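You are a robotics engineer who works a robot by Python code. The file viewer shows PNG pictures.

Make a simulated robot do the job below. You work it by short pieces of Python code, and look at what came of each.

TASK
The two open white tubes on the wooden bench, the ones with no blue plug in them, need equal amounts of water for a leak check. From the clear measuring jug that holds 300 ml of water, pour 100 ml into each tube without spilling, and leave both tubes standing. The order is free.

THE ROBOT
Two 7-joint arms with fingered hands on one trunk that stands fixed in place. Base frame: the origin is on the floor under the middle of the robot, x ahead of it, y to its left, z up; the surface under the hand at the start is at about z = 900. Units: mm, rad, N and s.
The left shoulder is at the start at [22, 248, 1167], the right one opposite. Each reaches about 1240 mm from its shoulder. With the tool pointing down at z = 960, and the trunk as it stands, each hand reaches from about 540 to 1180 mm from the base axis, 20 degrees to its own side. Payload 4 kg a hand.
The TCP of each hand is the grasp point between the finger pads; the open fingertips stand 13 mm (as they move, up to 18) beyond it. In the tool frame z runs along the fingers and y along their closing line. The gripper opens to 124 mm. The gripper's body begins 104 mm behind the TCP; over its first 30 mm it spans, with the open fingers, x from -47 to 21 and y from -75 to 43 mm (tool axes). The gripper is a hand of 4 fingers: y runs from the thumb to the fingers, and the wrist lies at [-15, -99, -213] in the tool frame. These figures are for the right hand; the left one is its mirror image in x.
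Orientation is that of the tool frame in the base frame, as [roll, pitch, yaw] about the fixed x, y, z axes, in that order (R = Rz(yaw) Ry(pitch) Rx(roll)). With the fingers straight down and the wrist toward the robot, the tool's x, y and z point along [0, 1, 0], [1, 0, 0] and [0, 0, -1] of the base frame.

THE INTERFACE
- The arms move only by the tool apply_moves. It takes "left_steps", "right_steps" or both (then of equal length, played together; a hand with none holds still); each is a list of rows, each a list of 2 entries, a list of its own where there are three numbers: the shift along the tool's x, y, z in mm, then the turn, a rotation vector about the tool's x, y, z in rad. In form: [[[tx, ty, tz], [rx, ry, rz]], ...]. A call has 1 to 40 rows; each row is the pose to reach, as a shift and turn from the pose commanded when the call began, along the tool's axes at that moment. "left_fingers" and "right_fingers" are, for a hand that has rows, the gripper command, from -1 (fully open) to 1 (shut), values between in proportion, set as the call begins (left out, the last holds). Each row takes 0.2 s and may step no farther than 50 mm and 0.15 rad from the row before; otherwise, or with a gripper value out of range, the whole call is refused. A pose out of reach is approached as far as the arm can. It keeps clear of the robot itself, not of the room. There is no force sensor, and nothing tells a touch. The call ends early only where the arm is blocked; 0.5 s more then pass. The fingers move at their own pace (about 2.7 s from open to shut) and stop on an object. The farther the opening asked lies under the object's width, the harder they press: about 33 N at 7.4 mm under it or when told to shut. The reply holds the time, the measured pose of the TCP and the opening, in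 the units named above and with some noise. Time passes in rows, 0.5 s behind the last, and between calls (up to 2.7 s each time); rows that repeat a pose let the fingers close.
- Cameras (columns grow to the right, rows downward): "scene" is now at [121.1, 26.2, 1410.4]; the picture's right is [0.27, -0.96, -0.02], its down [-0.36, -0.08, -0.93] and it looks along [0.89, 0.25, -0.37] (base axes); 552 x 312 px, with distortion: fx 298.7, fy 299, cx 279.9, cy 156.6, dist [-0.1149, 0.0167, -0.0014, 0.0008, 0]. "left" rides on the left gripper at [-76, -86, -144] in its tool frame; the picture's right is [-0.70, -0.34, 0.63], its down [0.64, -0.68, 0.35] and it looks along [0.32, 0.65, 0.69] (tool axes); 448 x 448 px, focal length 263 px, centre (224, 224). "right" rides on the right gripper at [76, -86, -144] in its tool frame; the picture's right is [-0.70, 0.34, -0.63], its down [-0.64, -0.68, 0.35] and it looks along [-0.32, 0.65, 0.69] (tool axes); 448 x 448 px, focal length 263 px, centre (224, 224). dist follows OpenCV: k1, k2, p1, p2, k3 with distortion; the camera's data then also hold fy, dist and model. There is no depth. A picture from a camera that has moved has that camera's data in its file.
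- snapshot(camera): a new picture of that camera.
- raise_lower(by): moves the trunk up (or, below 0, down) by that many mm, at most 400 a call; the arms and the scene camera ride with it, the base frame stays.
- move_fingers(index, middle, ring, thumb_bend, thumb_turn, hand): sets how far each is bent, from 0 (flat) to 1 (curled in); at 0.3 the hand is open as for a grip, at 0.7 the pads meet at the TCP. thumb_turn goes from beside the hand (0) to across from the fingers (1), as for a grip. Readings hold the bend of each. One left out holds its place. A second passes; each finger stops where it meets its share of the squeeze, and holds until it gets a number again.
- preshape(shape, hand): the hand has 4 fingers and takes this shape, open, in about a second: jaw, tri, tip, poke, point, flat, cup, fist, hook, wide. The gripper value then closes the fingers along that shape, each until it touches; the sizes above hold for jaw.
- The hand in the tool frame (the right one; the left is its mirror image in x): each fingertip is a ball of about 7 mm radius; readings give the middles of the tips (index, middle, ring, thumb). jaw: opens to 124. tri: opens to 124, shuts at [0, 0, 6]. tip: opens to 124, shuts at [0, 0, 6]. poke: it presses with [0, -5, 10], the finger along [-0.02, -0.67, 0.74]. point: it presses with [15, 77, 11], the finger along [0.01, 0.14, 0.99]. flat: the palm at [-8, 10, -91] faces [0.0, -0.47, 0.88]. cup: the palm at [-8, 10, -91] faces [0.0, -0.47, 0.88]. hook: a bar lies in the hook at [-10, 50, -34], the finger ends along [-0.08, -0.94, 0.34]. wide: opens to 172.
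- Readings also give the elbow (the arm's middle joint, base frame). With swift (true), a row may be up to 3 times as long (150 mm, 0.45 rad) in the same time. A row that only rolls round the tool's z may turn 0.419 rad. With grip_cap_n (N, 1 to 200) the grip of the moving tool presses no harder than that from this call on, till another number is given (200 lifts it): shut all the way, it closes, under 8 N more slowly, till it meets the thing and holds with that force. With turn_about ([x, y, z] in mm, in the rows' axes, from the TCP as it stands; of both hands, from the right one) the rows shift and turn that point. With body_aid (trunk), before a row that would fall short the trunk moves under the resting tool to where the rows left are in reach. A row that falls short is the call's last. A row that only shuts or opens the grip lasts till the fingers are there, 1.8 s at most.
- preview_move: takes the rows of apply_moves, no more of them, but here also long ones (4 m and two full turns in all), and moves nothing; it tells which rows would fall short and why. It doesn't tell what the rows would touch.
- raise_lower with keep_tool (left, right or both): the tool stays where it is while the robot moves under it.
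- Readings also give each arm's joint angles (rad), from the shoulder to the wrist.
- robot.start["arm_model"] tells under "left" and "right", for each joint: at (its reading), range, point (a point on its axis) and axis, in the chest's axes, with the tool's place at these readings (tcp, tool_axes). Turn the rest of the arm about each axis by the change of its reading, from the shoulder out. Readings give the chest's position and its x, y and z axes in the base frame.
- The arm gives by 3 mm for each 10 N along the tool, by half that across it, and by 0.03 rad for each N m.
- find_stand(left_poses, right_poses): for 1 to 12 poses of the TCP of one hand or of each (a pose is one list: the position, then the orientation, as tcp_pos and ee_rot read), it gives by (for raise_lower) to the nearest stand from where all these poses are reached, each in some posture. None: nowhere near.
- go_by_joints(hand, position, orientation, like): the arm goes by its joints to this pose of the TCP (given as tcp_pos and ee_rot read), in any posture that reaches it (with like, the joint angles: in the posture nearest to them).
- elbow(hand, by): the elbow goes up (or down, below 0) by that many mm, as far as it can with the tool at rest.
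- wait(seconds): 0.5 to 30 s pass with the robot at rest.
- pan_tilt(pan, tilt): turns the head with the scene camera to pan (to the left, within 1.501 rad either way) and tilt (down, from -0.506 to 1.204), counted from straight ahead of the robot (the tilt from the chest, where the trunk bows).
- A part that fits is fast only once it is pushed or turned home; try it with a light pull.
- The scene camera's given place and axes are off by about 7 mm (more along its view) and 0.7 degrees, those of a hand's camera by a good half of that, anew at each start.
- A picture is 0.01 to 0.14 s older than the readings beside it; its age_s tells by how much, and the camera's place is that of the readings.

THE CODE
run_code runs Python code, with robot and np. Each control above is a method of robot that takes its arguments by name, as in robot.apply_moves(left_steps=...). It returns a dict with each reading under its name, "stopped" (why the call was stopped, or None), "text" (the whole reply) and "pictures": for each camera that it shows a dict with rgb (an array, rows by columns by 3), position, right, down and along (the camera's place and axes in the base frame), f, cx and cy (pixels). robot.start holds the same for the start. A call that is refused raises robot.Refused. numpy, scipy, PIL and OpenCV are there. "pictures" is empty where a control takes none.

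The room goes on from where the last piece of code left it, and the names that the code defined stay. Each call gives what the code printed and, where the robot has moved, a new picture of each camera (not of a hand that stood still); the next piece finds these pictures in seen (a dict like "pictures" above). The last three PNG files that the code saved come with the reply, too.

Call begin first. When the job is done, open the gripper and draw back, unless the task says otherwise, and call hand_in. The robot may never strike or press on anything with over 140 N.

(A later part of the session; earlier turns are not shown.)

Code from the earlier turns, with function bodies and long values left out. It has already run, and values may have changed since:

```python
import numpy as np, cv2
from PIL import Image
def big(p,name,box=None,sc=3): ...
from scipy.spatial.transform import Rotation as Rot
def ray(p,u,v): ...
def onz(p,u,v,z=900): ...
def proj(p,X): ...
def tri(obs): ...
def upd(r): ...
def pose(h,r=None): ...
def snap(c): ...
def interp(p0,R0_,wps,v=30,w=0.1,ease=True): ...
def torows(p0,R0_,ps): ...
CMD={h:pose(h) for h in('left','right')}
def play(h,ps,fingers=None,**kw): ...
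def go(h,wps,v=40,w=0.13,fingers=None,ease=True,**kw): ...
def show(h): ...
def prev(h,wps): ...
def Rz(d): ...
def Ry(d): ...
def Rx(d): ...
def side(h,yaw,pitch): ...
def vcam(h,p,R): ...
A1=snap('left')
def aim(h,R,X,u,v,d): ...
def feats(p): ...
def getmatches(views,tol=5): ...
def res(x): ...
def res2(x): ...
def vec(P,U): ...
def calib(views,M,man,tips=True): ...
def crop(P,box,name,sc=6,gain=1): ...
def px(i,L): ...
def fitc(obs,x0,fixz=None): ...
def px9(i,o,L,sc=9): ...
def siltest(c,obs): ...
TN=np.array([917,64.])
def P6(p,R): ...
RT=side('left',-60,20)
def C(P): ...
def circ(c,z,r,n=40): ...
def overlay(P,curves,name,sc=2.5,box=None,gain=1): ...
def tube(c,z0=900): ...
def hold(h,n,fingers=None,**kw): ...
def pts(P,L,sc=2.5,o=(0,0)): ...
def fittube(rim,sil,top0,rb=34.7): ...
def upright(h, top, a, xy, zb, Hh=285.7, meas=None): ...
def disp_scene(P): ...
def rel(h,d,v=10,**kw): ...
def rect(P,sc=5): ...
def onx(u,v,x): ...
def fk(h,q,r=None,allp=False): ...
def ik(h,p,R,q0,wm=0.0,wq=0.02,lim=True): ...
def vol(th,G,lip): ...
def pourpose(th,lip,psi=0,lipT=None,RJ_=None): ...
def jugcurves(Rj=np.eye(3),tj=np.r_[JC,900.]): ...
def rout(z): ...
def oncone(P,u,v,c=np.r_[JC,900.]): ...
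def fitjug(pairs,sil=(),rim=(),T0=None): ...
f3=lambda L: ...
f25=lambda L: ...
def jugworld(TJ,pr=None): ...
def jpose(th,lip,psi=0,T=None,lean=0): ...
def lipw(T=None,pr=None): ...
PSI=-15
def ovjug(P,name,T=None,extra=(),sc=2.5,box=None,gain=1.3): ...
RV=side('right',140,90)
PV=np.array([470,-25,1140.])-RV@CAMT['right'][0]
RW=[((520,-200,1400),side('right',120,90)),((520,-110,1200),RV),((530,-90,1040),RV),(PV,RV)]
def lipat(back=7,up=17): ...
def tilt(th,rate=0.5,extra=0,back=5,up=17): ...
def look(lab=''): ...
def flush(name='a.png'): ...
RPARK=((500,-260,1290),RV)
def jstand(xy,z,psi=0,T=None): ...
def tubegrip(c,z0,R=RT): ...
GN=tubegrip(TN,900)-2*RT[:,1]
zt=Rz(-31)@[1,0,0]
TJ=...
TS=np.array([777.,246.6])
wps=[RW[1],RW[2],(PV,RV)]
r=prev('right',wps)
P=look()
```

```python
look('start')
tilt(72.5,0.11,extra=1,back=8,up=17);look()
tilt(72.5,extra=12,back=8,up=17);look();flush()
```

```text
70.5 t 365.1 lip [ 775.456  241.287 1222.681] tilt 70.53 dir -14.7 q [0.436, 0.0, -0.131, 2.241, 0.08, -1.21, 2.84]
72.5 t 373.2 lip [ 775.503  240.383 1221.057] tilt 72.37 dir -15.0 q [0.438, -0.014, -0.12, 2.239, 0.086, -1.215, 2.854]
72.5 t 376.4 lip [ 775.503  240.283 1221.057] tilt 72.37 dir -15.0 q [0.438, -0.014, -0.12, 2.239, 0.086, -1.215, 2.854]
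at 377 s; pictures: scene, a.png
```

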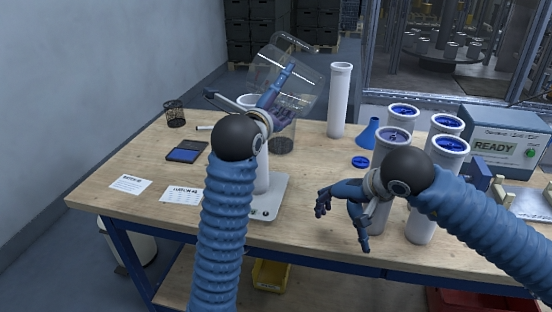

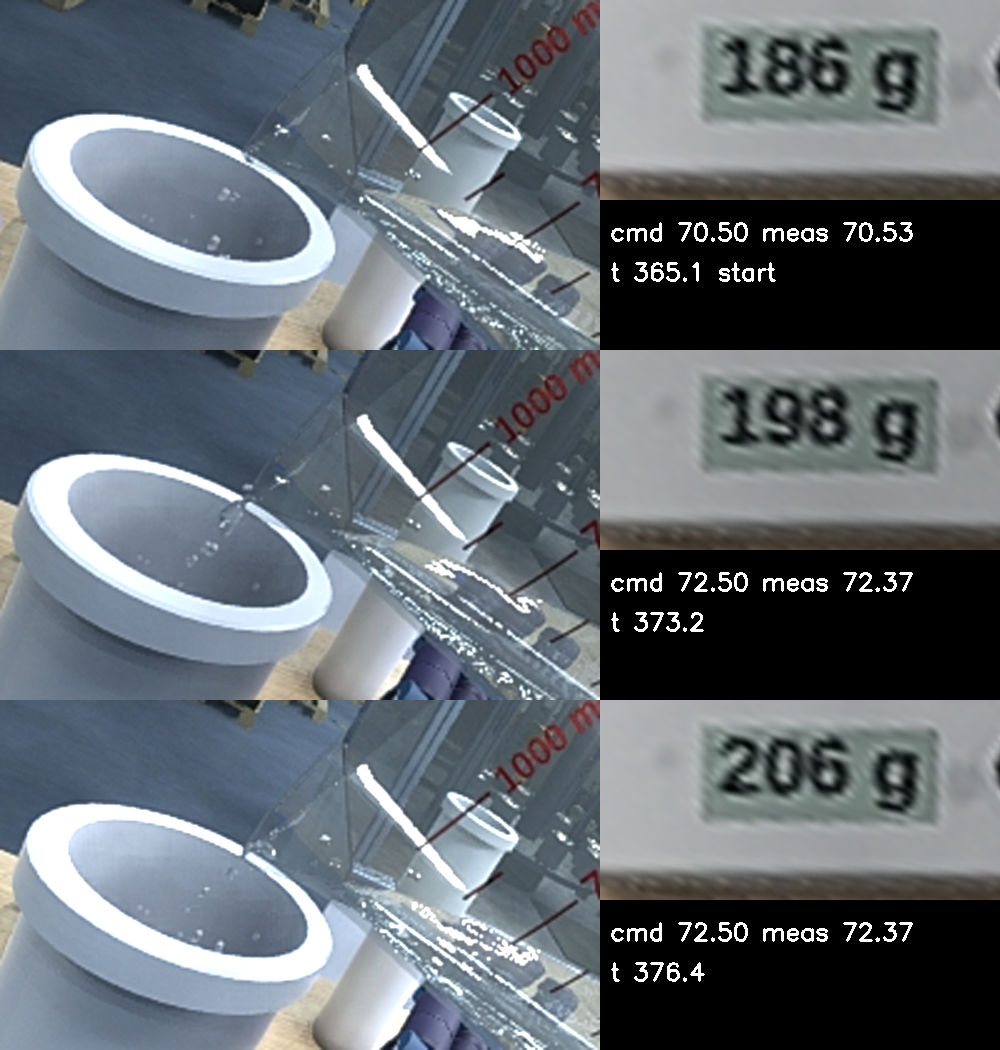

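```python
look('start')
tilt(73.3,0.11,extra=1,back=8,up=17);look()
tilt(73.3,extra=12,back=8,up=17);look();flush()
```

```text
72.5 t 376.4 lip [ 775.503  240.283 1221.057] tilt 72.37 dir -15.0 q [0.438, -0.014, -0.12, 2.239, 0.086, -1.215, 2.854]
73.3 t 382.2 lip [ 775.769  239.033 1221.264] tilt 73.41 dir -15.0 q [0.443, -0.024, -0.117, 2.241, 0.087, -1.229, 2.861]
73.3 t 385.6 lip [ 775.869  238.933 1221.164] tilt 73.41 dir -15.0 q [0.443, -0.024, -0.117, 2.241, 0.087, -1.227, 2.861]
at 386 s; pictures: scene, a.png
```

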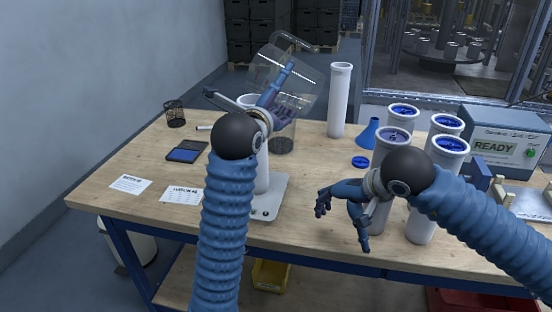

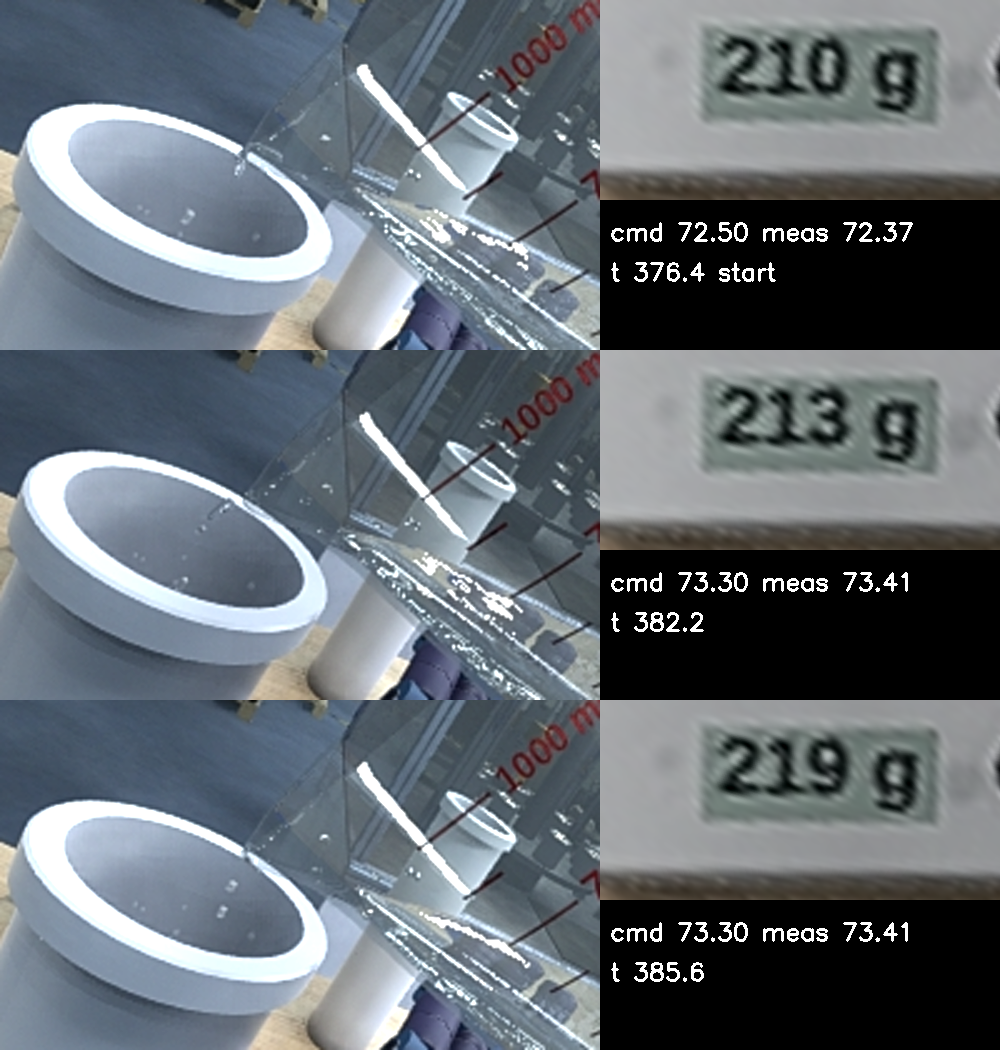

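```python
tilt(67,0.7,extra=8,back=6,up=21);look();flush()
```

```text
67 t 391.9 lip [ 774.985  240.39  1226.361] tilt 67.32 dir -14.8 q [0.429, 0.019, -0.143, 2.239, 0.072, -1.192, 2.81]
at 392 s; pictures: scene, left, a.png
```

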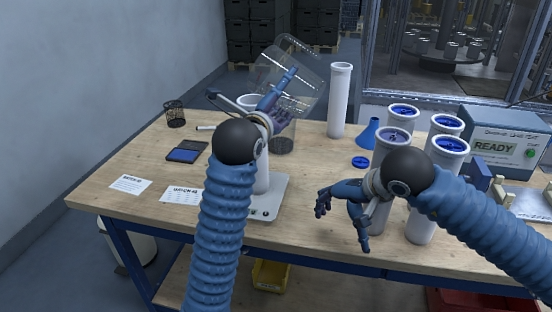

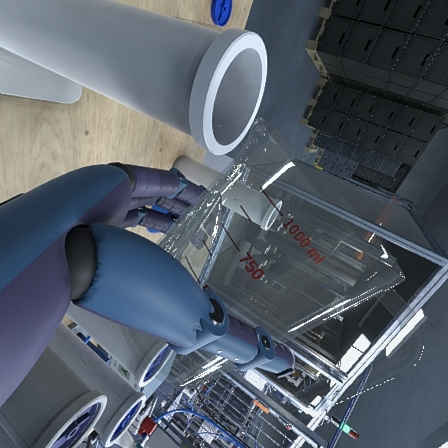

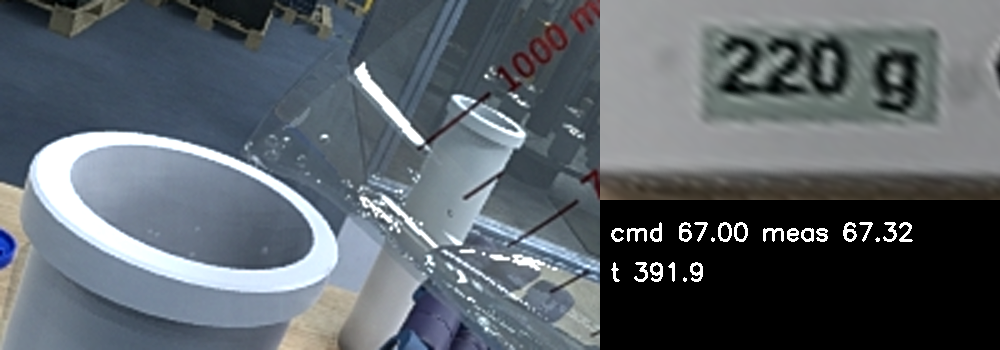

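```python
tilt(54,0.9,extra=4,up=37)
go('left',[jpose(35,lipat(65,80),PSI),jpose(0,[728,148,1330],PSI)],v=15,w=0.05)
upd(robot.wait(seconds=1))
Image.fromarray(rect(snap('right'))).save('a.png')
go('right',[RW[2],RW[1],RPARK],v=35)
JC4=np.array([722,53.])
go('left',[jstand([722,68],1000),jstand(JC4,910)],v=18,w=0.04)
hold('left',2);print(jugworld(TJ))
P=snap('left');ovjug(P,'b.png',sc=2)
```

```text
left t 402.6 p [ 702.3   74.2 1250.9] err [ 1.514  0.21  -0.51 ] rot err [-0.    -0.002  0.006] w 108.7 q [0.538, 0.403, -0.504, 2.297, -0.176, -1.136, 2.244] elb [284.3, 435.2, 891.5]
right t 408.5 p [ 498.5 -262.5 1290.3] err [-1.5 -2.5  0.3] rot err [ 0.002 -0.    -0.007] w 123.8 q [1.141, 1.026, -0.51, 2.272, -1.491, 1.614, -2.859] elb [278.4, -685.1, 1207.1]
left t 414.3 p [716.4  46.2 975.8] err [1.031 0.832 0.39 ] rot err [ 0.001  0.002 -0.   ] w 108.7 q [0.169, 0.236, -0.592, 1.991, -0.942, -0.892, 2.658] elb [125.0, 348.9, 796.2]
w 108.7 bend [0.3, 0.3, 0.31, 0.41, 1.0] tips [[-7.1, 69.7, 3.6], [10.8, 67.9, 6.2], [25.5, 68.4, 1.0], [0.8, -51.5, 7.1]] t 414.8
(array([[ 1.   ,  0.   ,  0.002],
       [-0.   ,  1.   , -0.001],
       [-0.002,  0.001,  1.   ]]), array([722.928,  53.87 , 910.384]))
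at 415 s; pictures: scene, right, left, a.png, b.png
```

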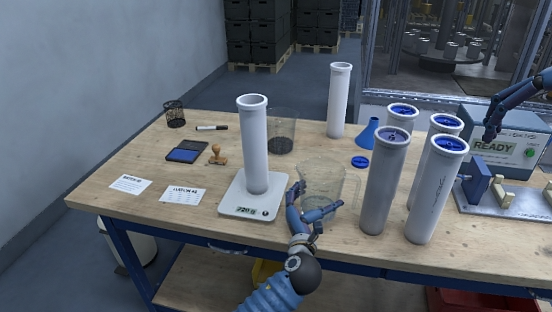

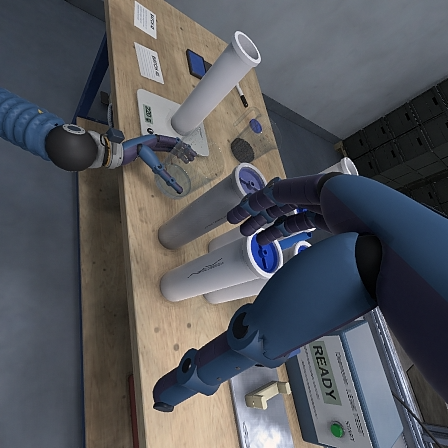

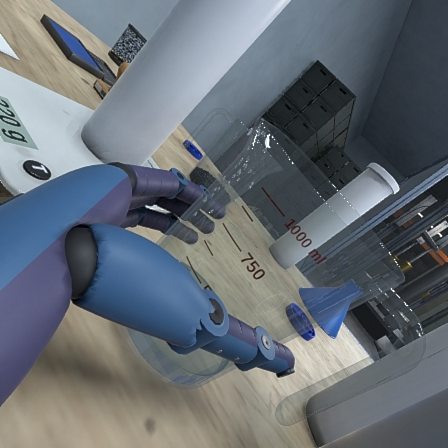

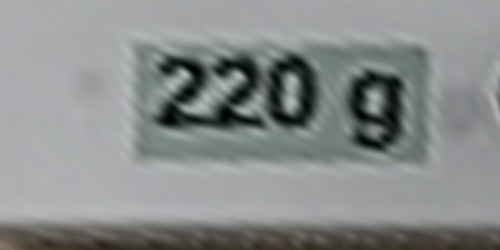

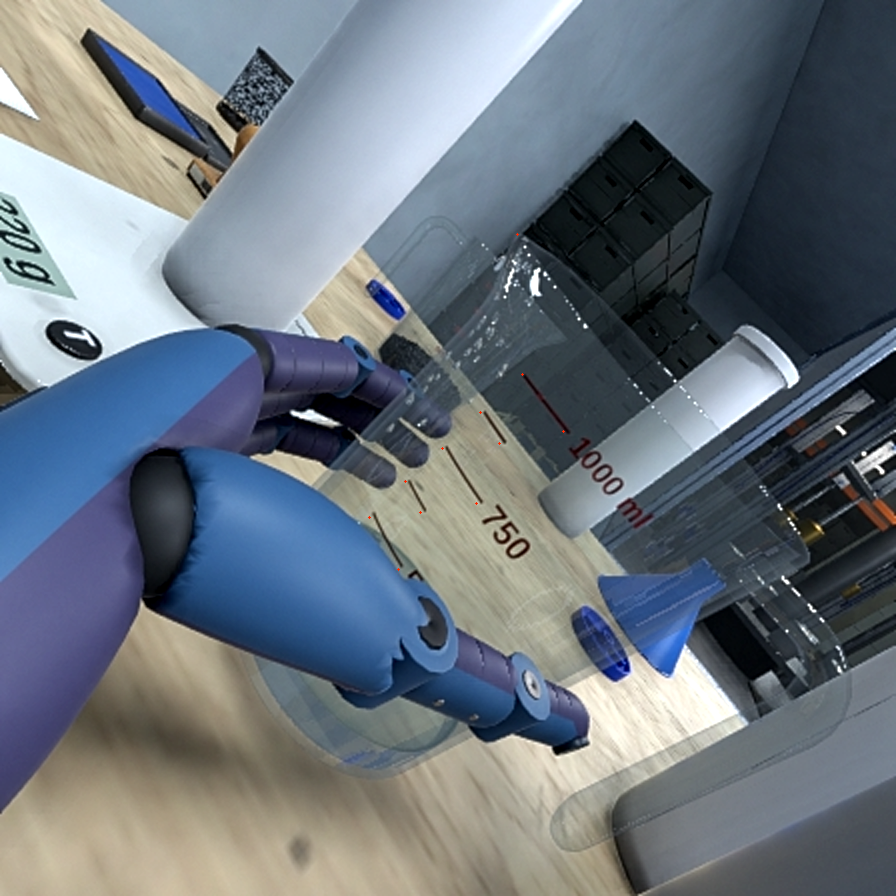

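```python
for dz in (-7,-2.5,-2):
    rel('left',[0,0,dz],4);play('left',[CMD['left']]);print(jugworld(TJ)[1],pose('left')[0]-CMD['left'][0])
hold('left',4,-0.55);hold('left',6,-1)
P=snap('left');overlay(P,jugcurves(np.eye(3),np.r_[JC4,900]),'a.png',gain=1.3,sc=2)
pJ,RJ2=CMD['left']
go('left',[(pJ-zt*30+[0,0,6],RJ2),(pJ-zt*115+[0,0,25],side('left',-31,5))],v=18,w=0.05)
P=snap('left');overlay(P,jugcurves(np.eye(3),np.r_[JC4,900]),'b.png',gain=1.3,sc=2)
```

```text
[722.969  52.888 902.468] [ 1.131 -0.068 -0.51 ]
[721.474  52.153 901.096] [-0.569 -0.868  0.59 ]
[721.733  53.099 900.118] [-0.469  0.032  1.59 ]
w 131.0 bend [0.27, 0.28, 0.28, 0.08, 0.98] tips [[-8.1, 75.0, 1.8], [9.2, 74.4, 2.6], [25.1, 73.8, -1.5], [0.0, -74.3, -0.4]] t 419.9
w 171.3 bend [0.17, 0.19, 0.16, 0.43, 0.96] tips [[-8.0, 92.7, -11.4], [8.8, 93.1, -12.0], [26.2, 94.6, -16.3], [-0.2, -90.6, -14.6]] t 422.1
left t 424.7 p [617.7 104.7 989.3] err [0.906 0.103 0.39 ] rot err [-0.002 -0.003 -0.001] w 171.3 q [0.035, 0.412, -0.572, 2.269, -0.761, -1.014, 2.494] elb [58.2, 438.1, 811.5]
at 425 s; pictures: scene, left, a.png, b.png
```

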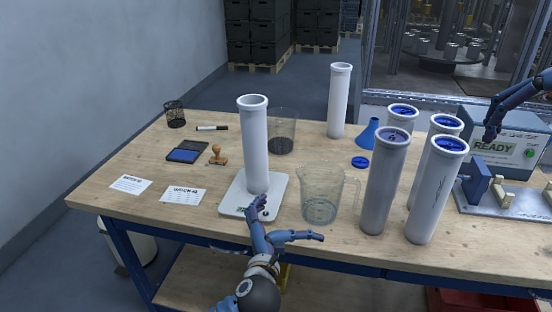

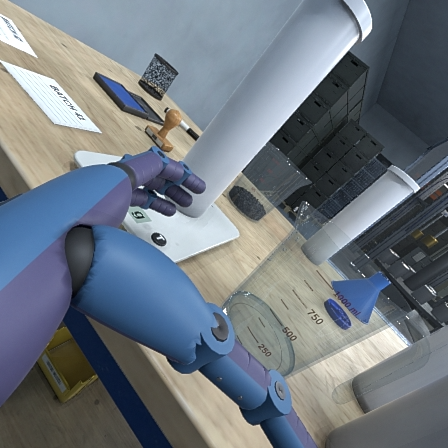

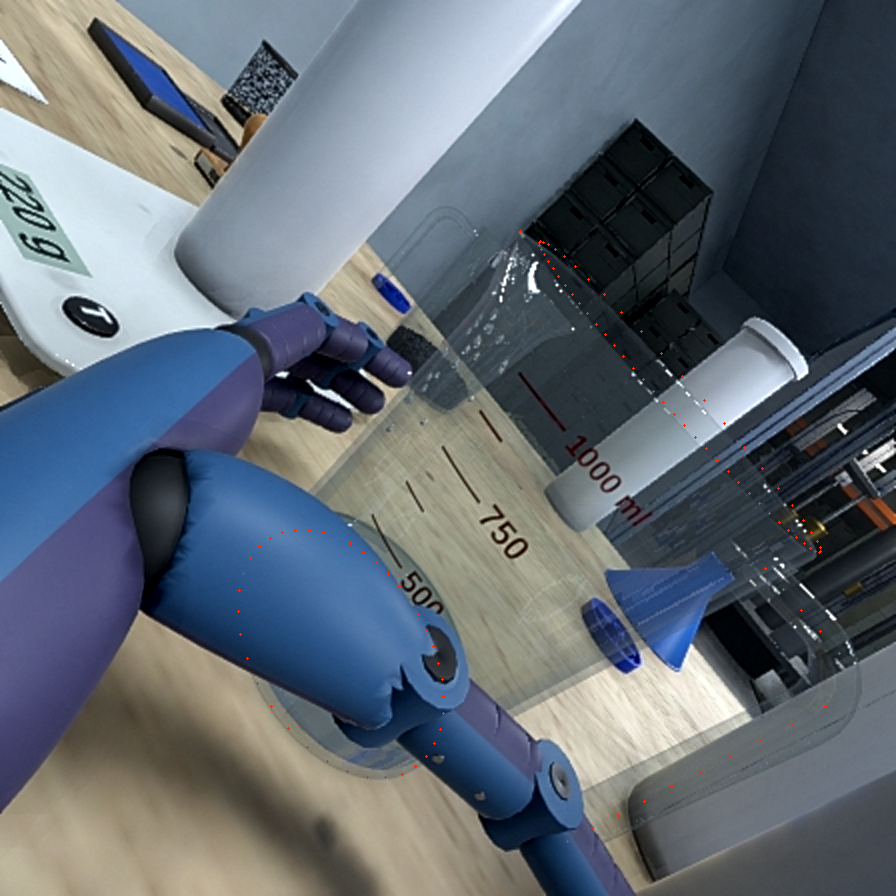

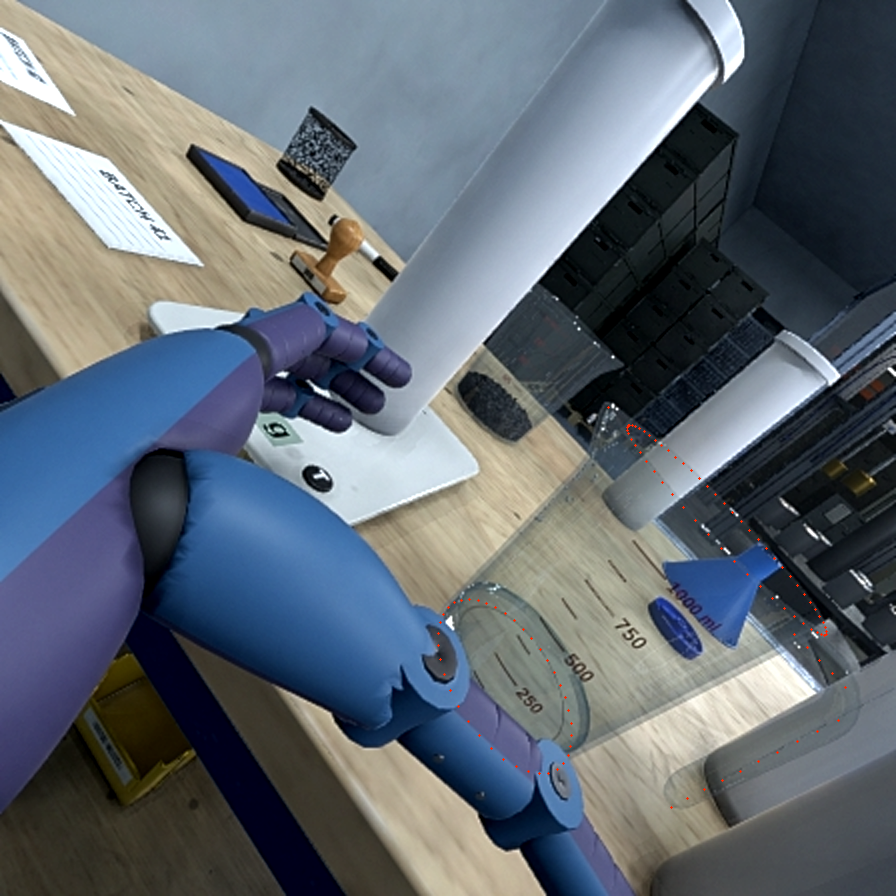

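```python
upd(robot.preshape(shape='jaw',hand='left'))
GS3=tubegrip(TS,918.6)-2*RT[:,1]
wps=[((620,170,1070),side('left',-45,15)),((655,340,1190),RT),(GS3-RT[:,2]*100,RT)]
r=prev('left',wps+[(GS3,RT),(GN+[0,0,60],RT),(GN,RT)])
assert 'every row is in reach' in r['text']
go('left',wps,v=35,fingers=-1)
P=snap('left');overlay(P,tube(TS,918.6),'a.png',sc=2)
go('left',[(GS3,RT)],v=15)
P=snap('left');overlay(P,tube(TS,918.6),'b.png',sc=2)
```

```text
every row is in reach
left fingertips at the last pose, as now bent (base frame): [[976.0, 86.0, 1148.0], [974.0, 93.0, 1132.0], [972.0, 105.0, 1119.0], [852.0, 22.0, 1142.0]]
left t 430.5 p [ 725.4  323.9 1194.4] err [ 0.813  2.518 -0.402] rot err [-0.004  0.002  0.004] w 115.8 q [0.579, 1.178, -0.476, 2.103, 0.798, -0.642, 1.911] elb [154.5, 723.1, 1132.2]
left t 433.9 p [ 771.6  239.7 1160.9] err [ 0.028 -0.302  0.3  ] rot err [-0.002  0.002  0.004] w 115.8 q [0.654, 0.942, -0.559, 2.044, 0.623, -0.759, 1.913] elb [231.5, 660.2, 1059.4]
at 434 s; pictures: scene, left, a.png, b.png
```

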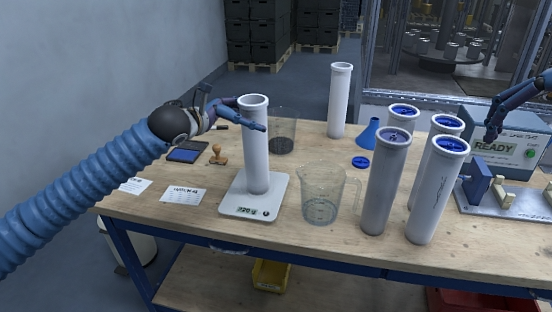

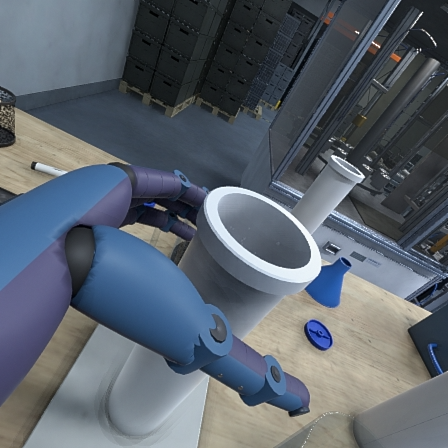

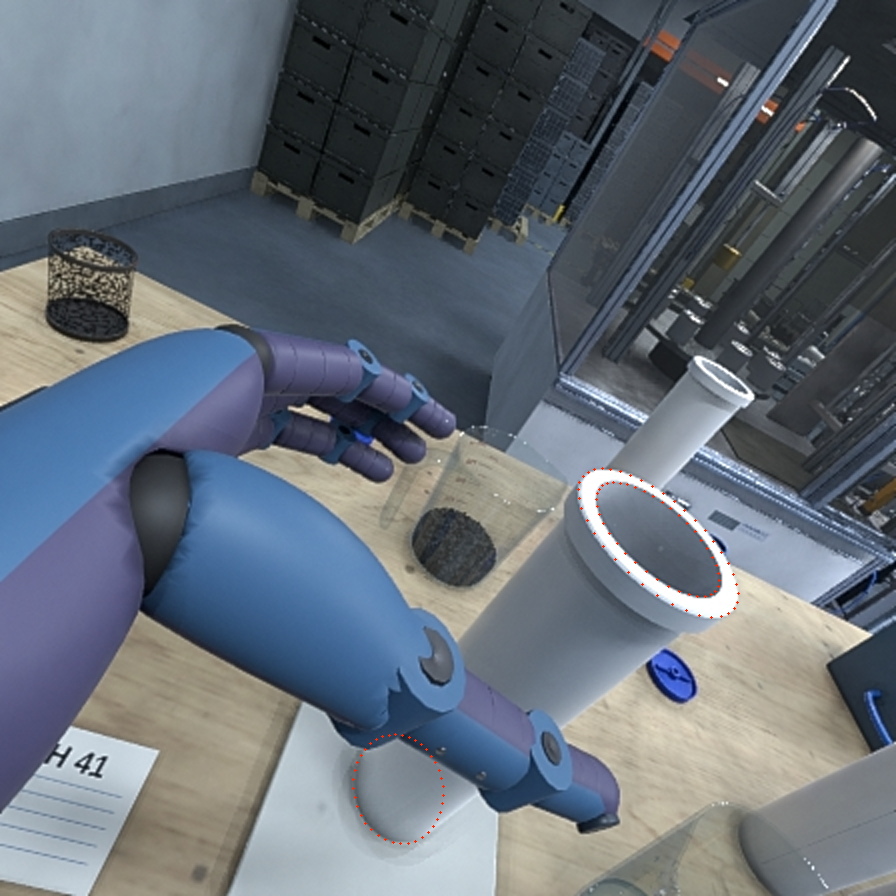

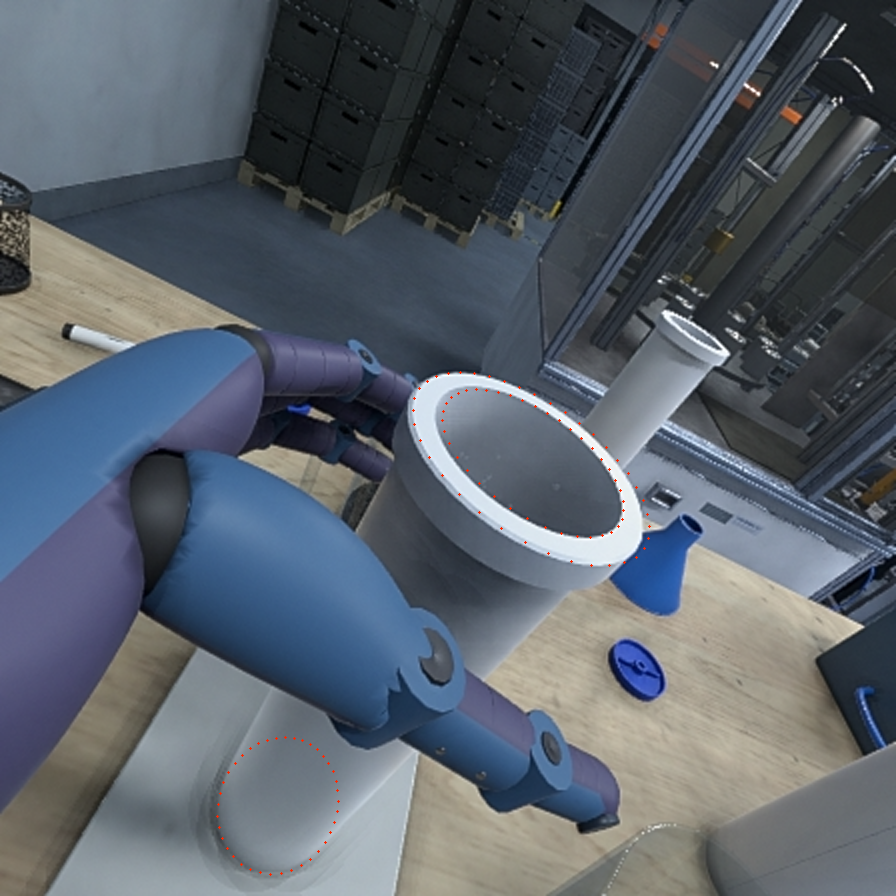

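```python
rel('left',[0.7,0.4,1.5])
hold('left',3,-0.5)
hold('left',8,1,grip_cap_n=25)
rel('left',[0,0,25],6);r=hold('left',3)
assert 76<r['left_grip_width']<86
P=snap('left');overlay(P,tube(TS,943.6),'a.png',sc=2)
go('left',[(GS3+[0,0,48],RT),((890,160,1208),RT),(GN+[0,0,55],RT),(GN+[0,0,20],RT)],v=22)
hold('left',3)
I6=snap('left');big(I6,'b.png',sc=2.5)
```

```text
w 92.4 bend [0.4, 0.4, 0.4, 0.41, 0.99] tips [[-8.1, 52.7, 5.1], [8.7, 54.5, 4.7], [25.0, 53.6, -0.5], [-0.2, -53.2, 6.5]] t 438.5
w 80.8 bend [0.47, 0.46, 0.46, 0.43, 1.0] tips [[-7.7, 42.9, 4.6], [9.3, 44.3, 4.5], [26.1, 44.6, -0.3], [1.0, -46.1, 5.7]] t 441.5
w 79.8 bend [0.47, 0.46, 0.46, 0.42, 1.0] tips [[-7.7, 42.9, 4.6], [9.1, 43.1, 5.7], [26.2, 43.7, 0.9], [1.0, -46.8, 6.6]] t 444.1
left t 449.9 p [ 912.5   57.3 1162.8] err [ 0.928 -0.102  0.8  ] rot err [-0.004  0.002  0.005] w 80.0 q [0.904, 0.511, -0.733, 1.707, 0.426, -0.853, 1.885] elb [391.9, 478.3, 1029.3]
w 80.0 bend [0.47, 0.46, 0.46, 0.43, 1.0] tips [[-7.2, 43.1, 5.1], [9.1, 43.1, 5.7], [24.9, 44.2, 0.1], [1.0, -46.8, 6.6]] t 450.6
at 451 s; pictures: scene, left, a.png, b.png
```

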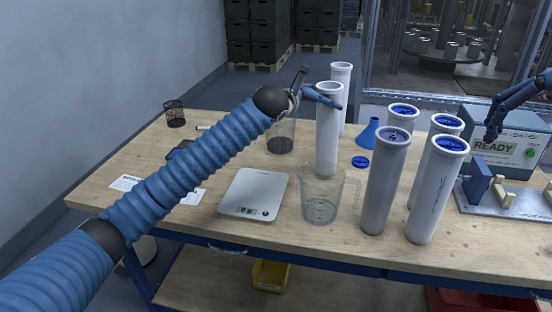

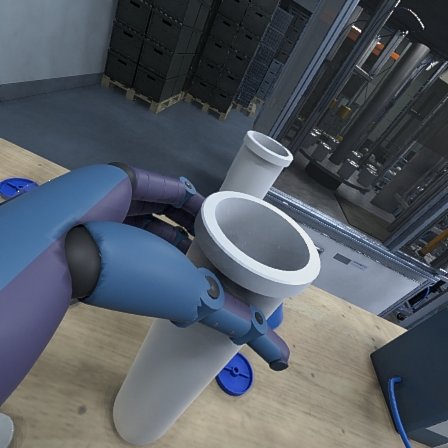

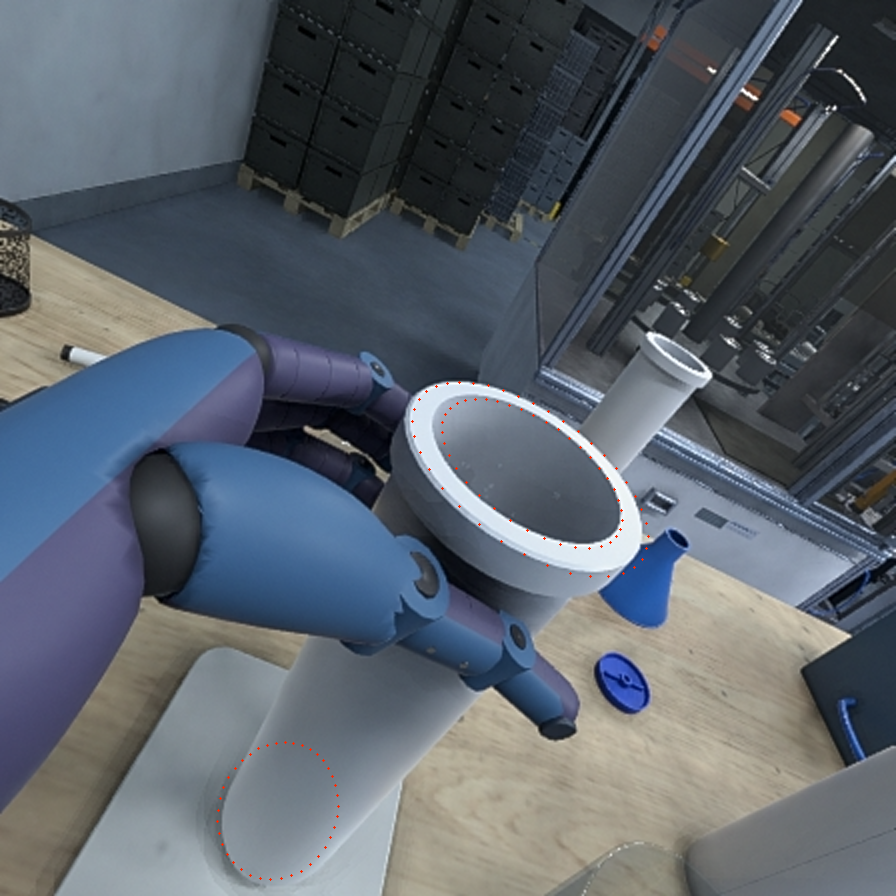

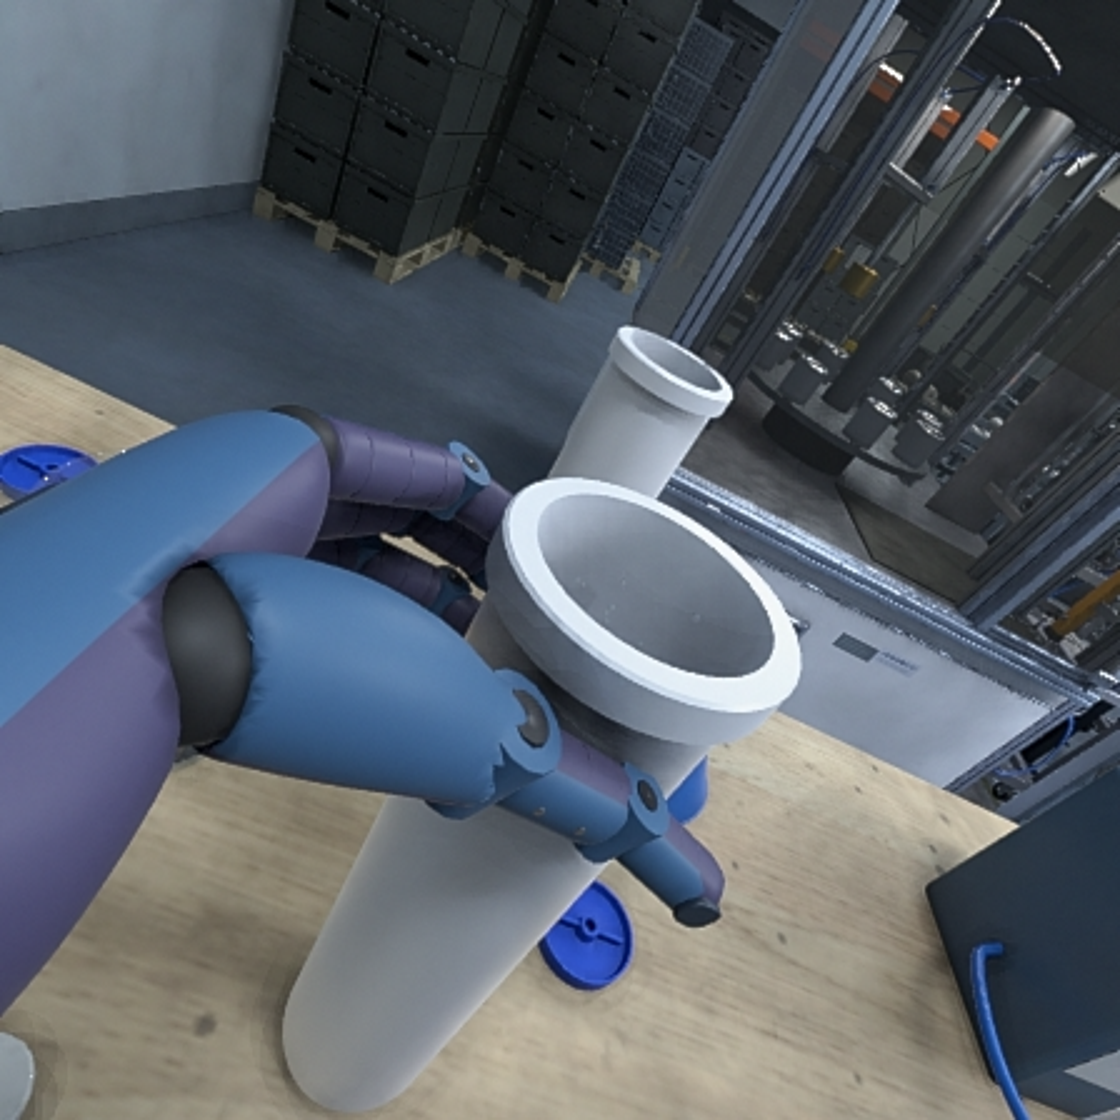

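```python
t1,a1=fittube(pts(I6,[(585,494),(538,535),(580,607),(670,665),(735,677),(773,641),(735,571),(660,516)]),pts(I6,[(388,797),(320,930),(287,1005),(708,750),(600,873),(490,998),(420,1073)]),np.r_[TN,1206])
pp,RR=upright('left',t1,a1,TN,900+4);print(pp,Rot.from_matrix(RR@RT.T).as_rotvec(degrees=True))
go('left',[(pp,RR)],v=8,w=0.01)
for dz in (-2,-2,-1.5):
    rel('left',[0,0,dz],4);play('left',[CMD['left']]);print(pose('left')[0],pose('left')[0]-CMD['left'][0])
P=snap('left');overlay(P,tube(TN),'b.png',sc=2)
```

```text
top [ 915.131   64.085 1205.478] axis [0.011 0.034 0.999] bottom [911.95   54.275 919.964] rms 0.37
[ 913.926   58.815 1145.981] [ 1.968 -0.638  0.   ]
left t 452.1 p [ 914.    60.7 1146.4] err [0.074 1.885 0.419] rot err [-0.006  0.006  0.005] w 79.8 q [0.894, 0.513, -0.742, 1.698, 0.407, -0.84, 1.864] elb [389.4, 482.1, 1024.9]
[ 913.4   58.7 1144.3] [-0.526 -0.115  0.319]
[ 914.1   59.2 1144.1] [0.174 0.385 2.119]
[ 913.8   59.1 1143.6] [-0.126  0.285  3.119]
at 454 s; pictures: scene, left, b.png
```

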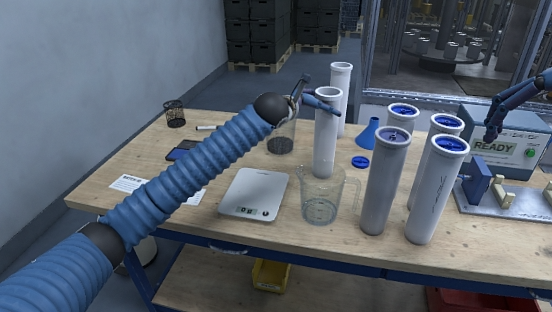

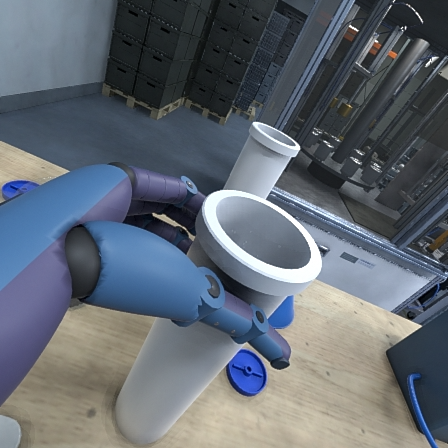

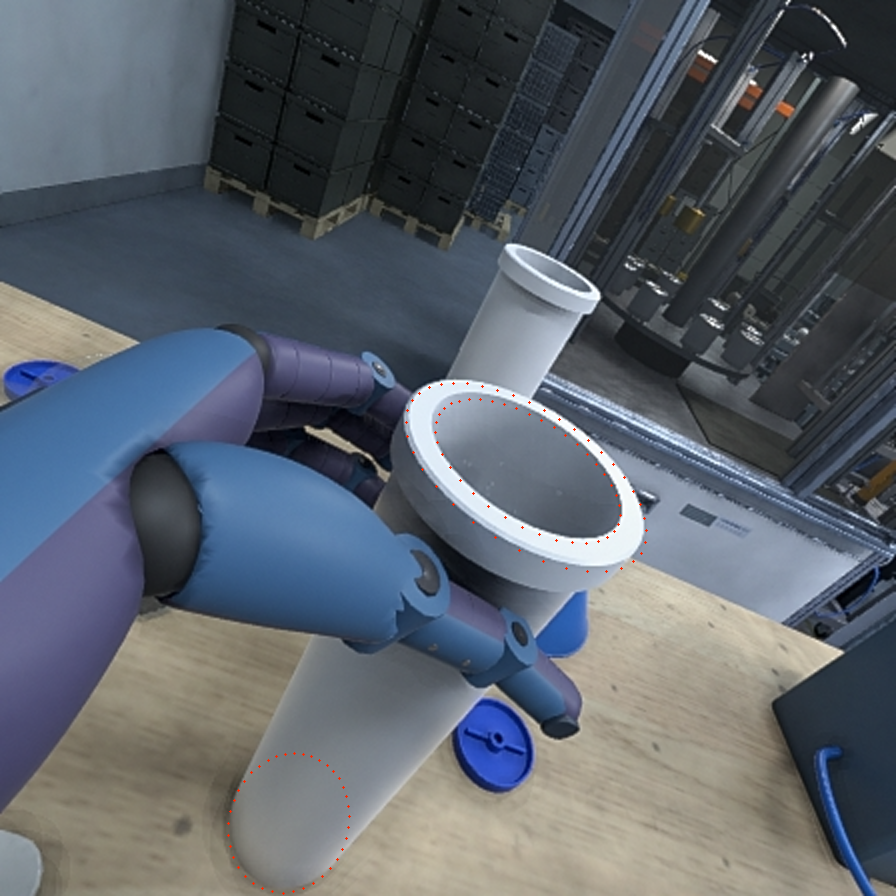

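```python
rel('left',[0,0,1.5],4)
hold('left',5,-0.55);hold('left',6,-1)
pc,Rc=CMD['left']
go('left',[(pc-Rc[:,2]*130,RT)],v=20)
wps=[((790,230,1290),RT),((770,215,1320),side('left',-130,90))]
r=prev('left',wps)
assert 'every row is in reach' in r['text']
go('left',wps,v=35,w=0.1)
Z1=snap('left')
Image.fromarray(np.hstack([cv2.resize(x['rgb'],None,fx=2,fy=2,interpolation=cv2.INTER_CUBIC) for x in (A1,Z1)])).save('a.png')
big(snap('scene'),'b.png',(60,40,500,270),3.5)
```

```text
w 97.0 bend [0.39, 0.39, 0.39, 0.39, 0.99] tips [[-8.8, 54.9, 5.2], [8.4, 55.5, 5.0], [25.6, 54.6, 0.0], [-0.3, -55.5, 3.1]] t 456.8
w 107.3 bend [0.3, 0.3, 0.3, 0.02, 0.98] tips [[-8.2, 69.0, 5.1], [8.8, 68.7, 5.3], [26.4, 70.1, 0.1], [0.1, -68.3, 1.0]] t 463.0
left t 465.6 p [ 853.1  163.8 1188.3] err [ 0.765  0.769 -1.068] rot err [-0.002  0.004  0.003] w 107.3 q [0.846, 0.733, -0.661, 1.874, 0.581, -0.848, 1.868] elb [331.7, 581.0, 1050.4]
every row is in reach
left fingertips at the last pose, as now bent (base frame): [[818.0, 165.0, 1315.0], [829.0, 178.0, 1315.0], [841.0, 191.0, 1320.0], [717.0, 260.0, 1318.0]]
left t 472.7 p [ 770.9  216.9 1319.4] err [ 0.9  1.9 -0.6] rot err [-0.    -0.003 -0.001] w 107.3 q [1.478, 0.75, -0.937, 1.662, 1.433, -1.499, 0.152] elb [412.9, 585.2, 1278.9]
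at 474 s; pictures: scene, left, a.png, b.png
```

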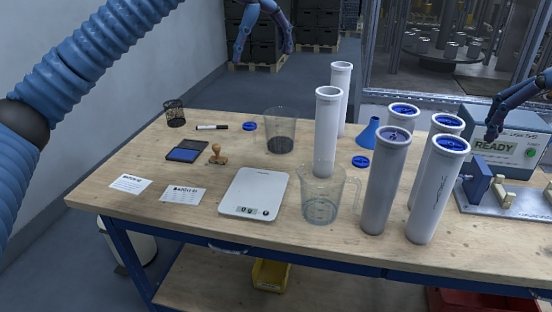

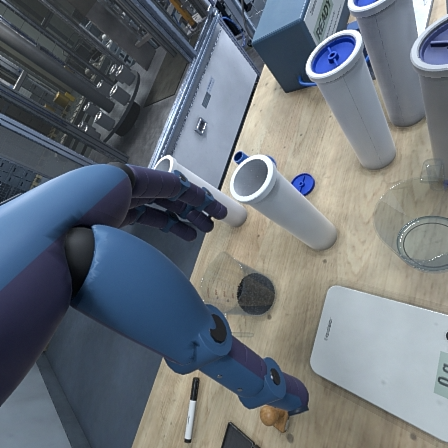

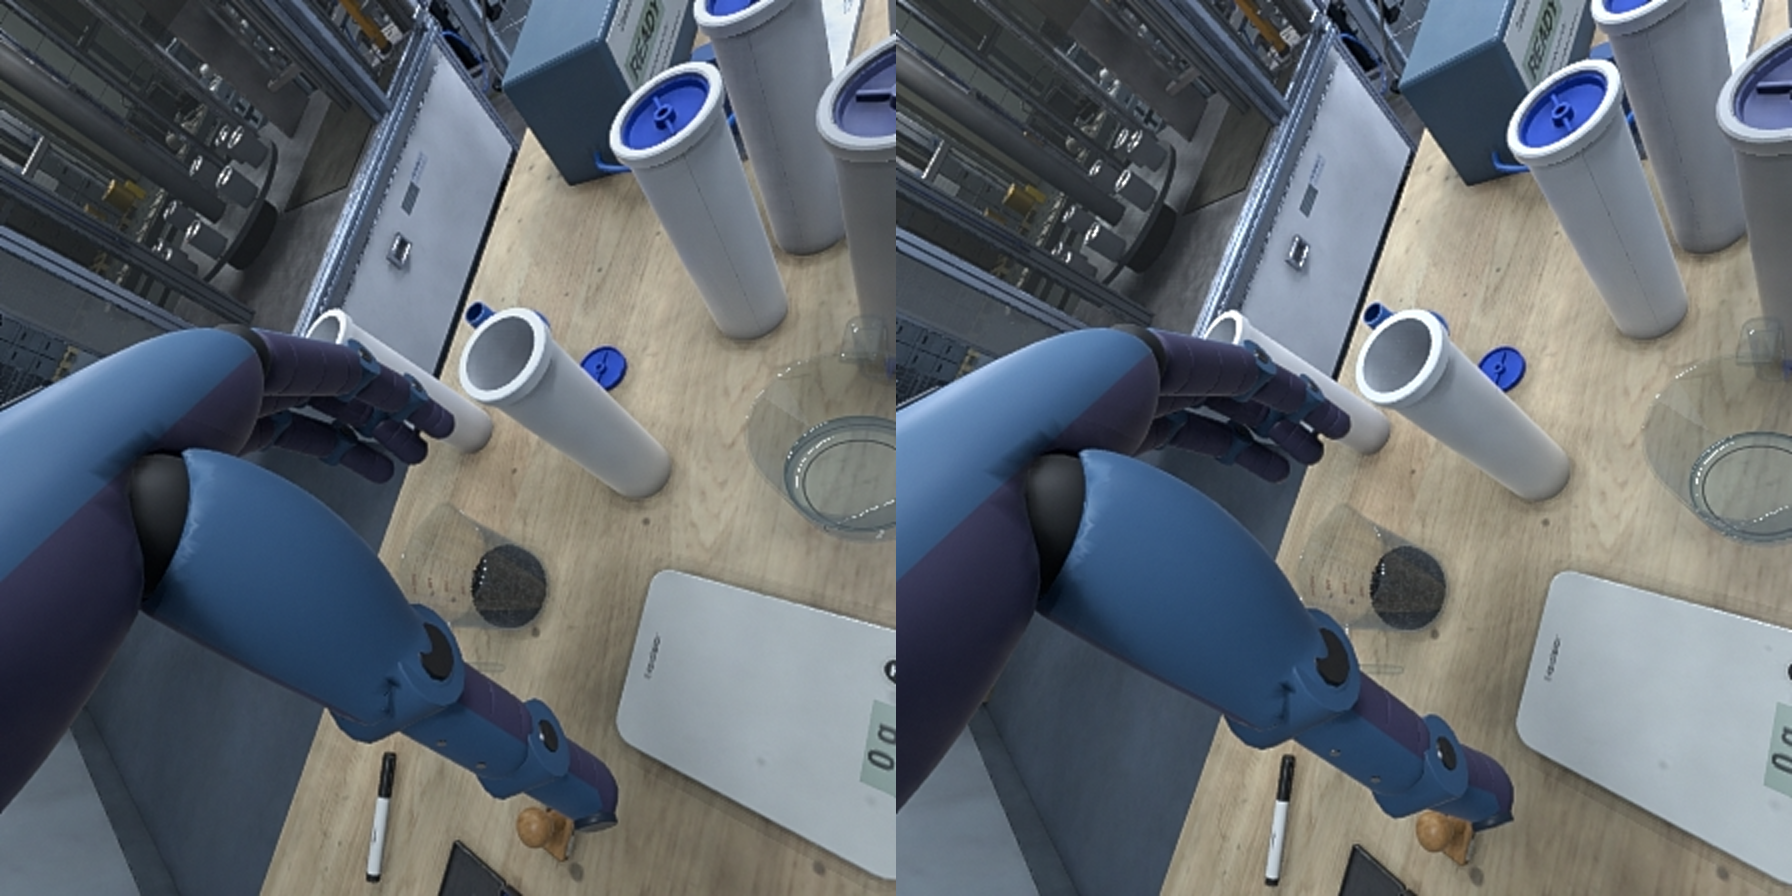

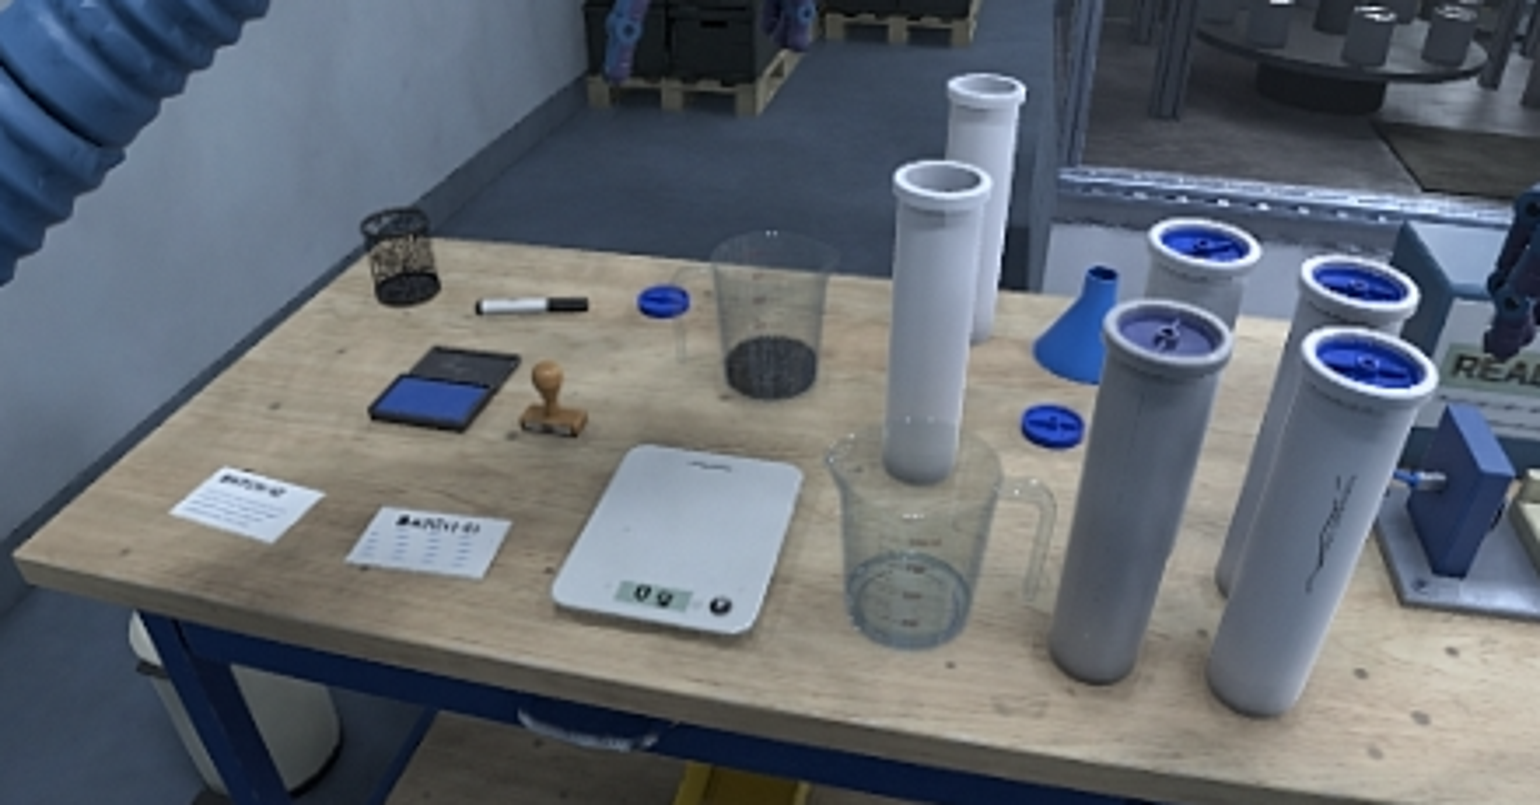

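```python
go('left',[((740,330,1470),side('left',-100,90))],v=35,fingers=-1)
go('right',[((560,-300,1450),side('right',100,90))],v=35,fingers=-1)
upd(robot.wait(seconds=2))
big(snap('scene'),'b.png',sc=2.5)
```

```text
left t 479.2 p [ 741.2  330.1 1466.9] err [ 1.2  0.1 -3.1] rot err [-0.002  0.003  0.001] w 107.3 q [1.709, 0.826, -0.944, 1.6, 1.321, -1.745, 0.506] elb [376.6, 612.9, 1367.1]
right t 482.2 p [ 558.2 -300.2 1451.3] err [-1.8 -0.2  1.3] rot err [-0.003  0.003 -0.004] w 123.8 q [1.749, 1.012, -0.922, 2.037, -1.621, 1.815, -2.335] elb [301.5, -672.3, 1368.9]
at 485 s; pictures: scene, right, left, b.png
```

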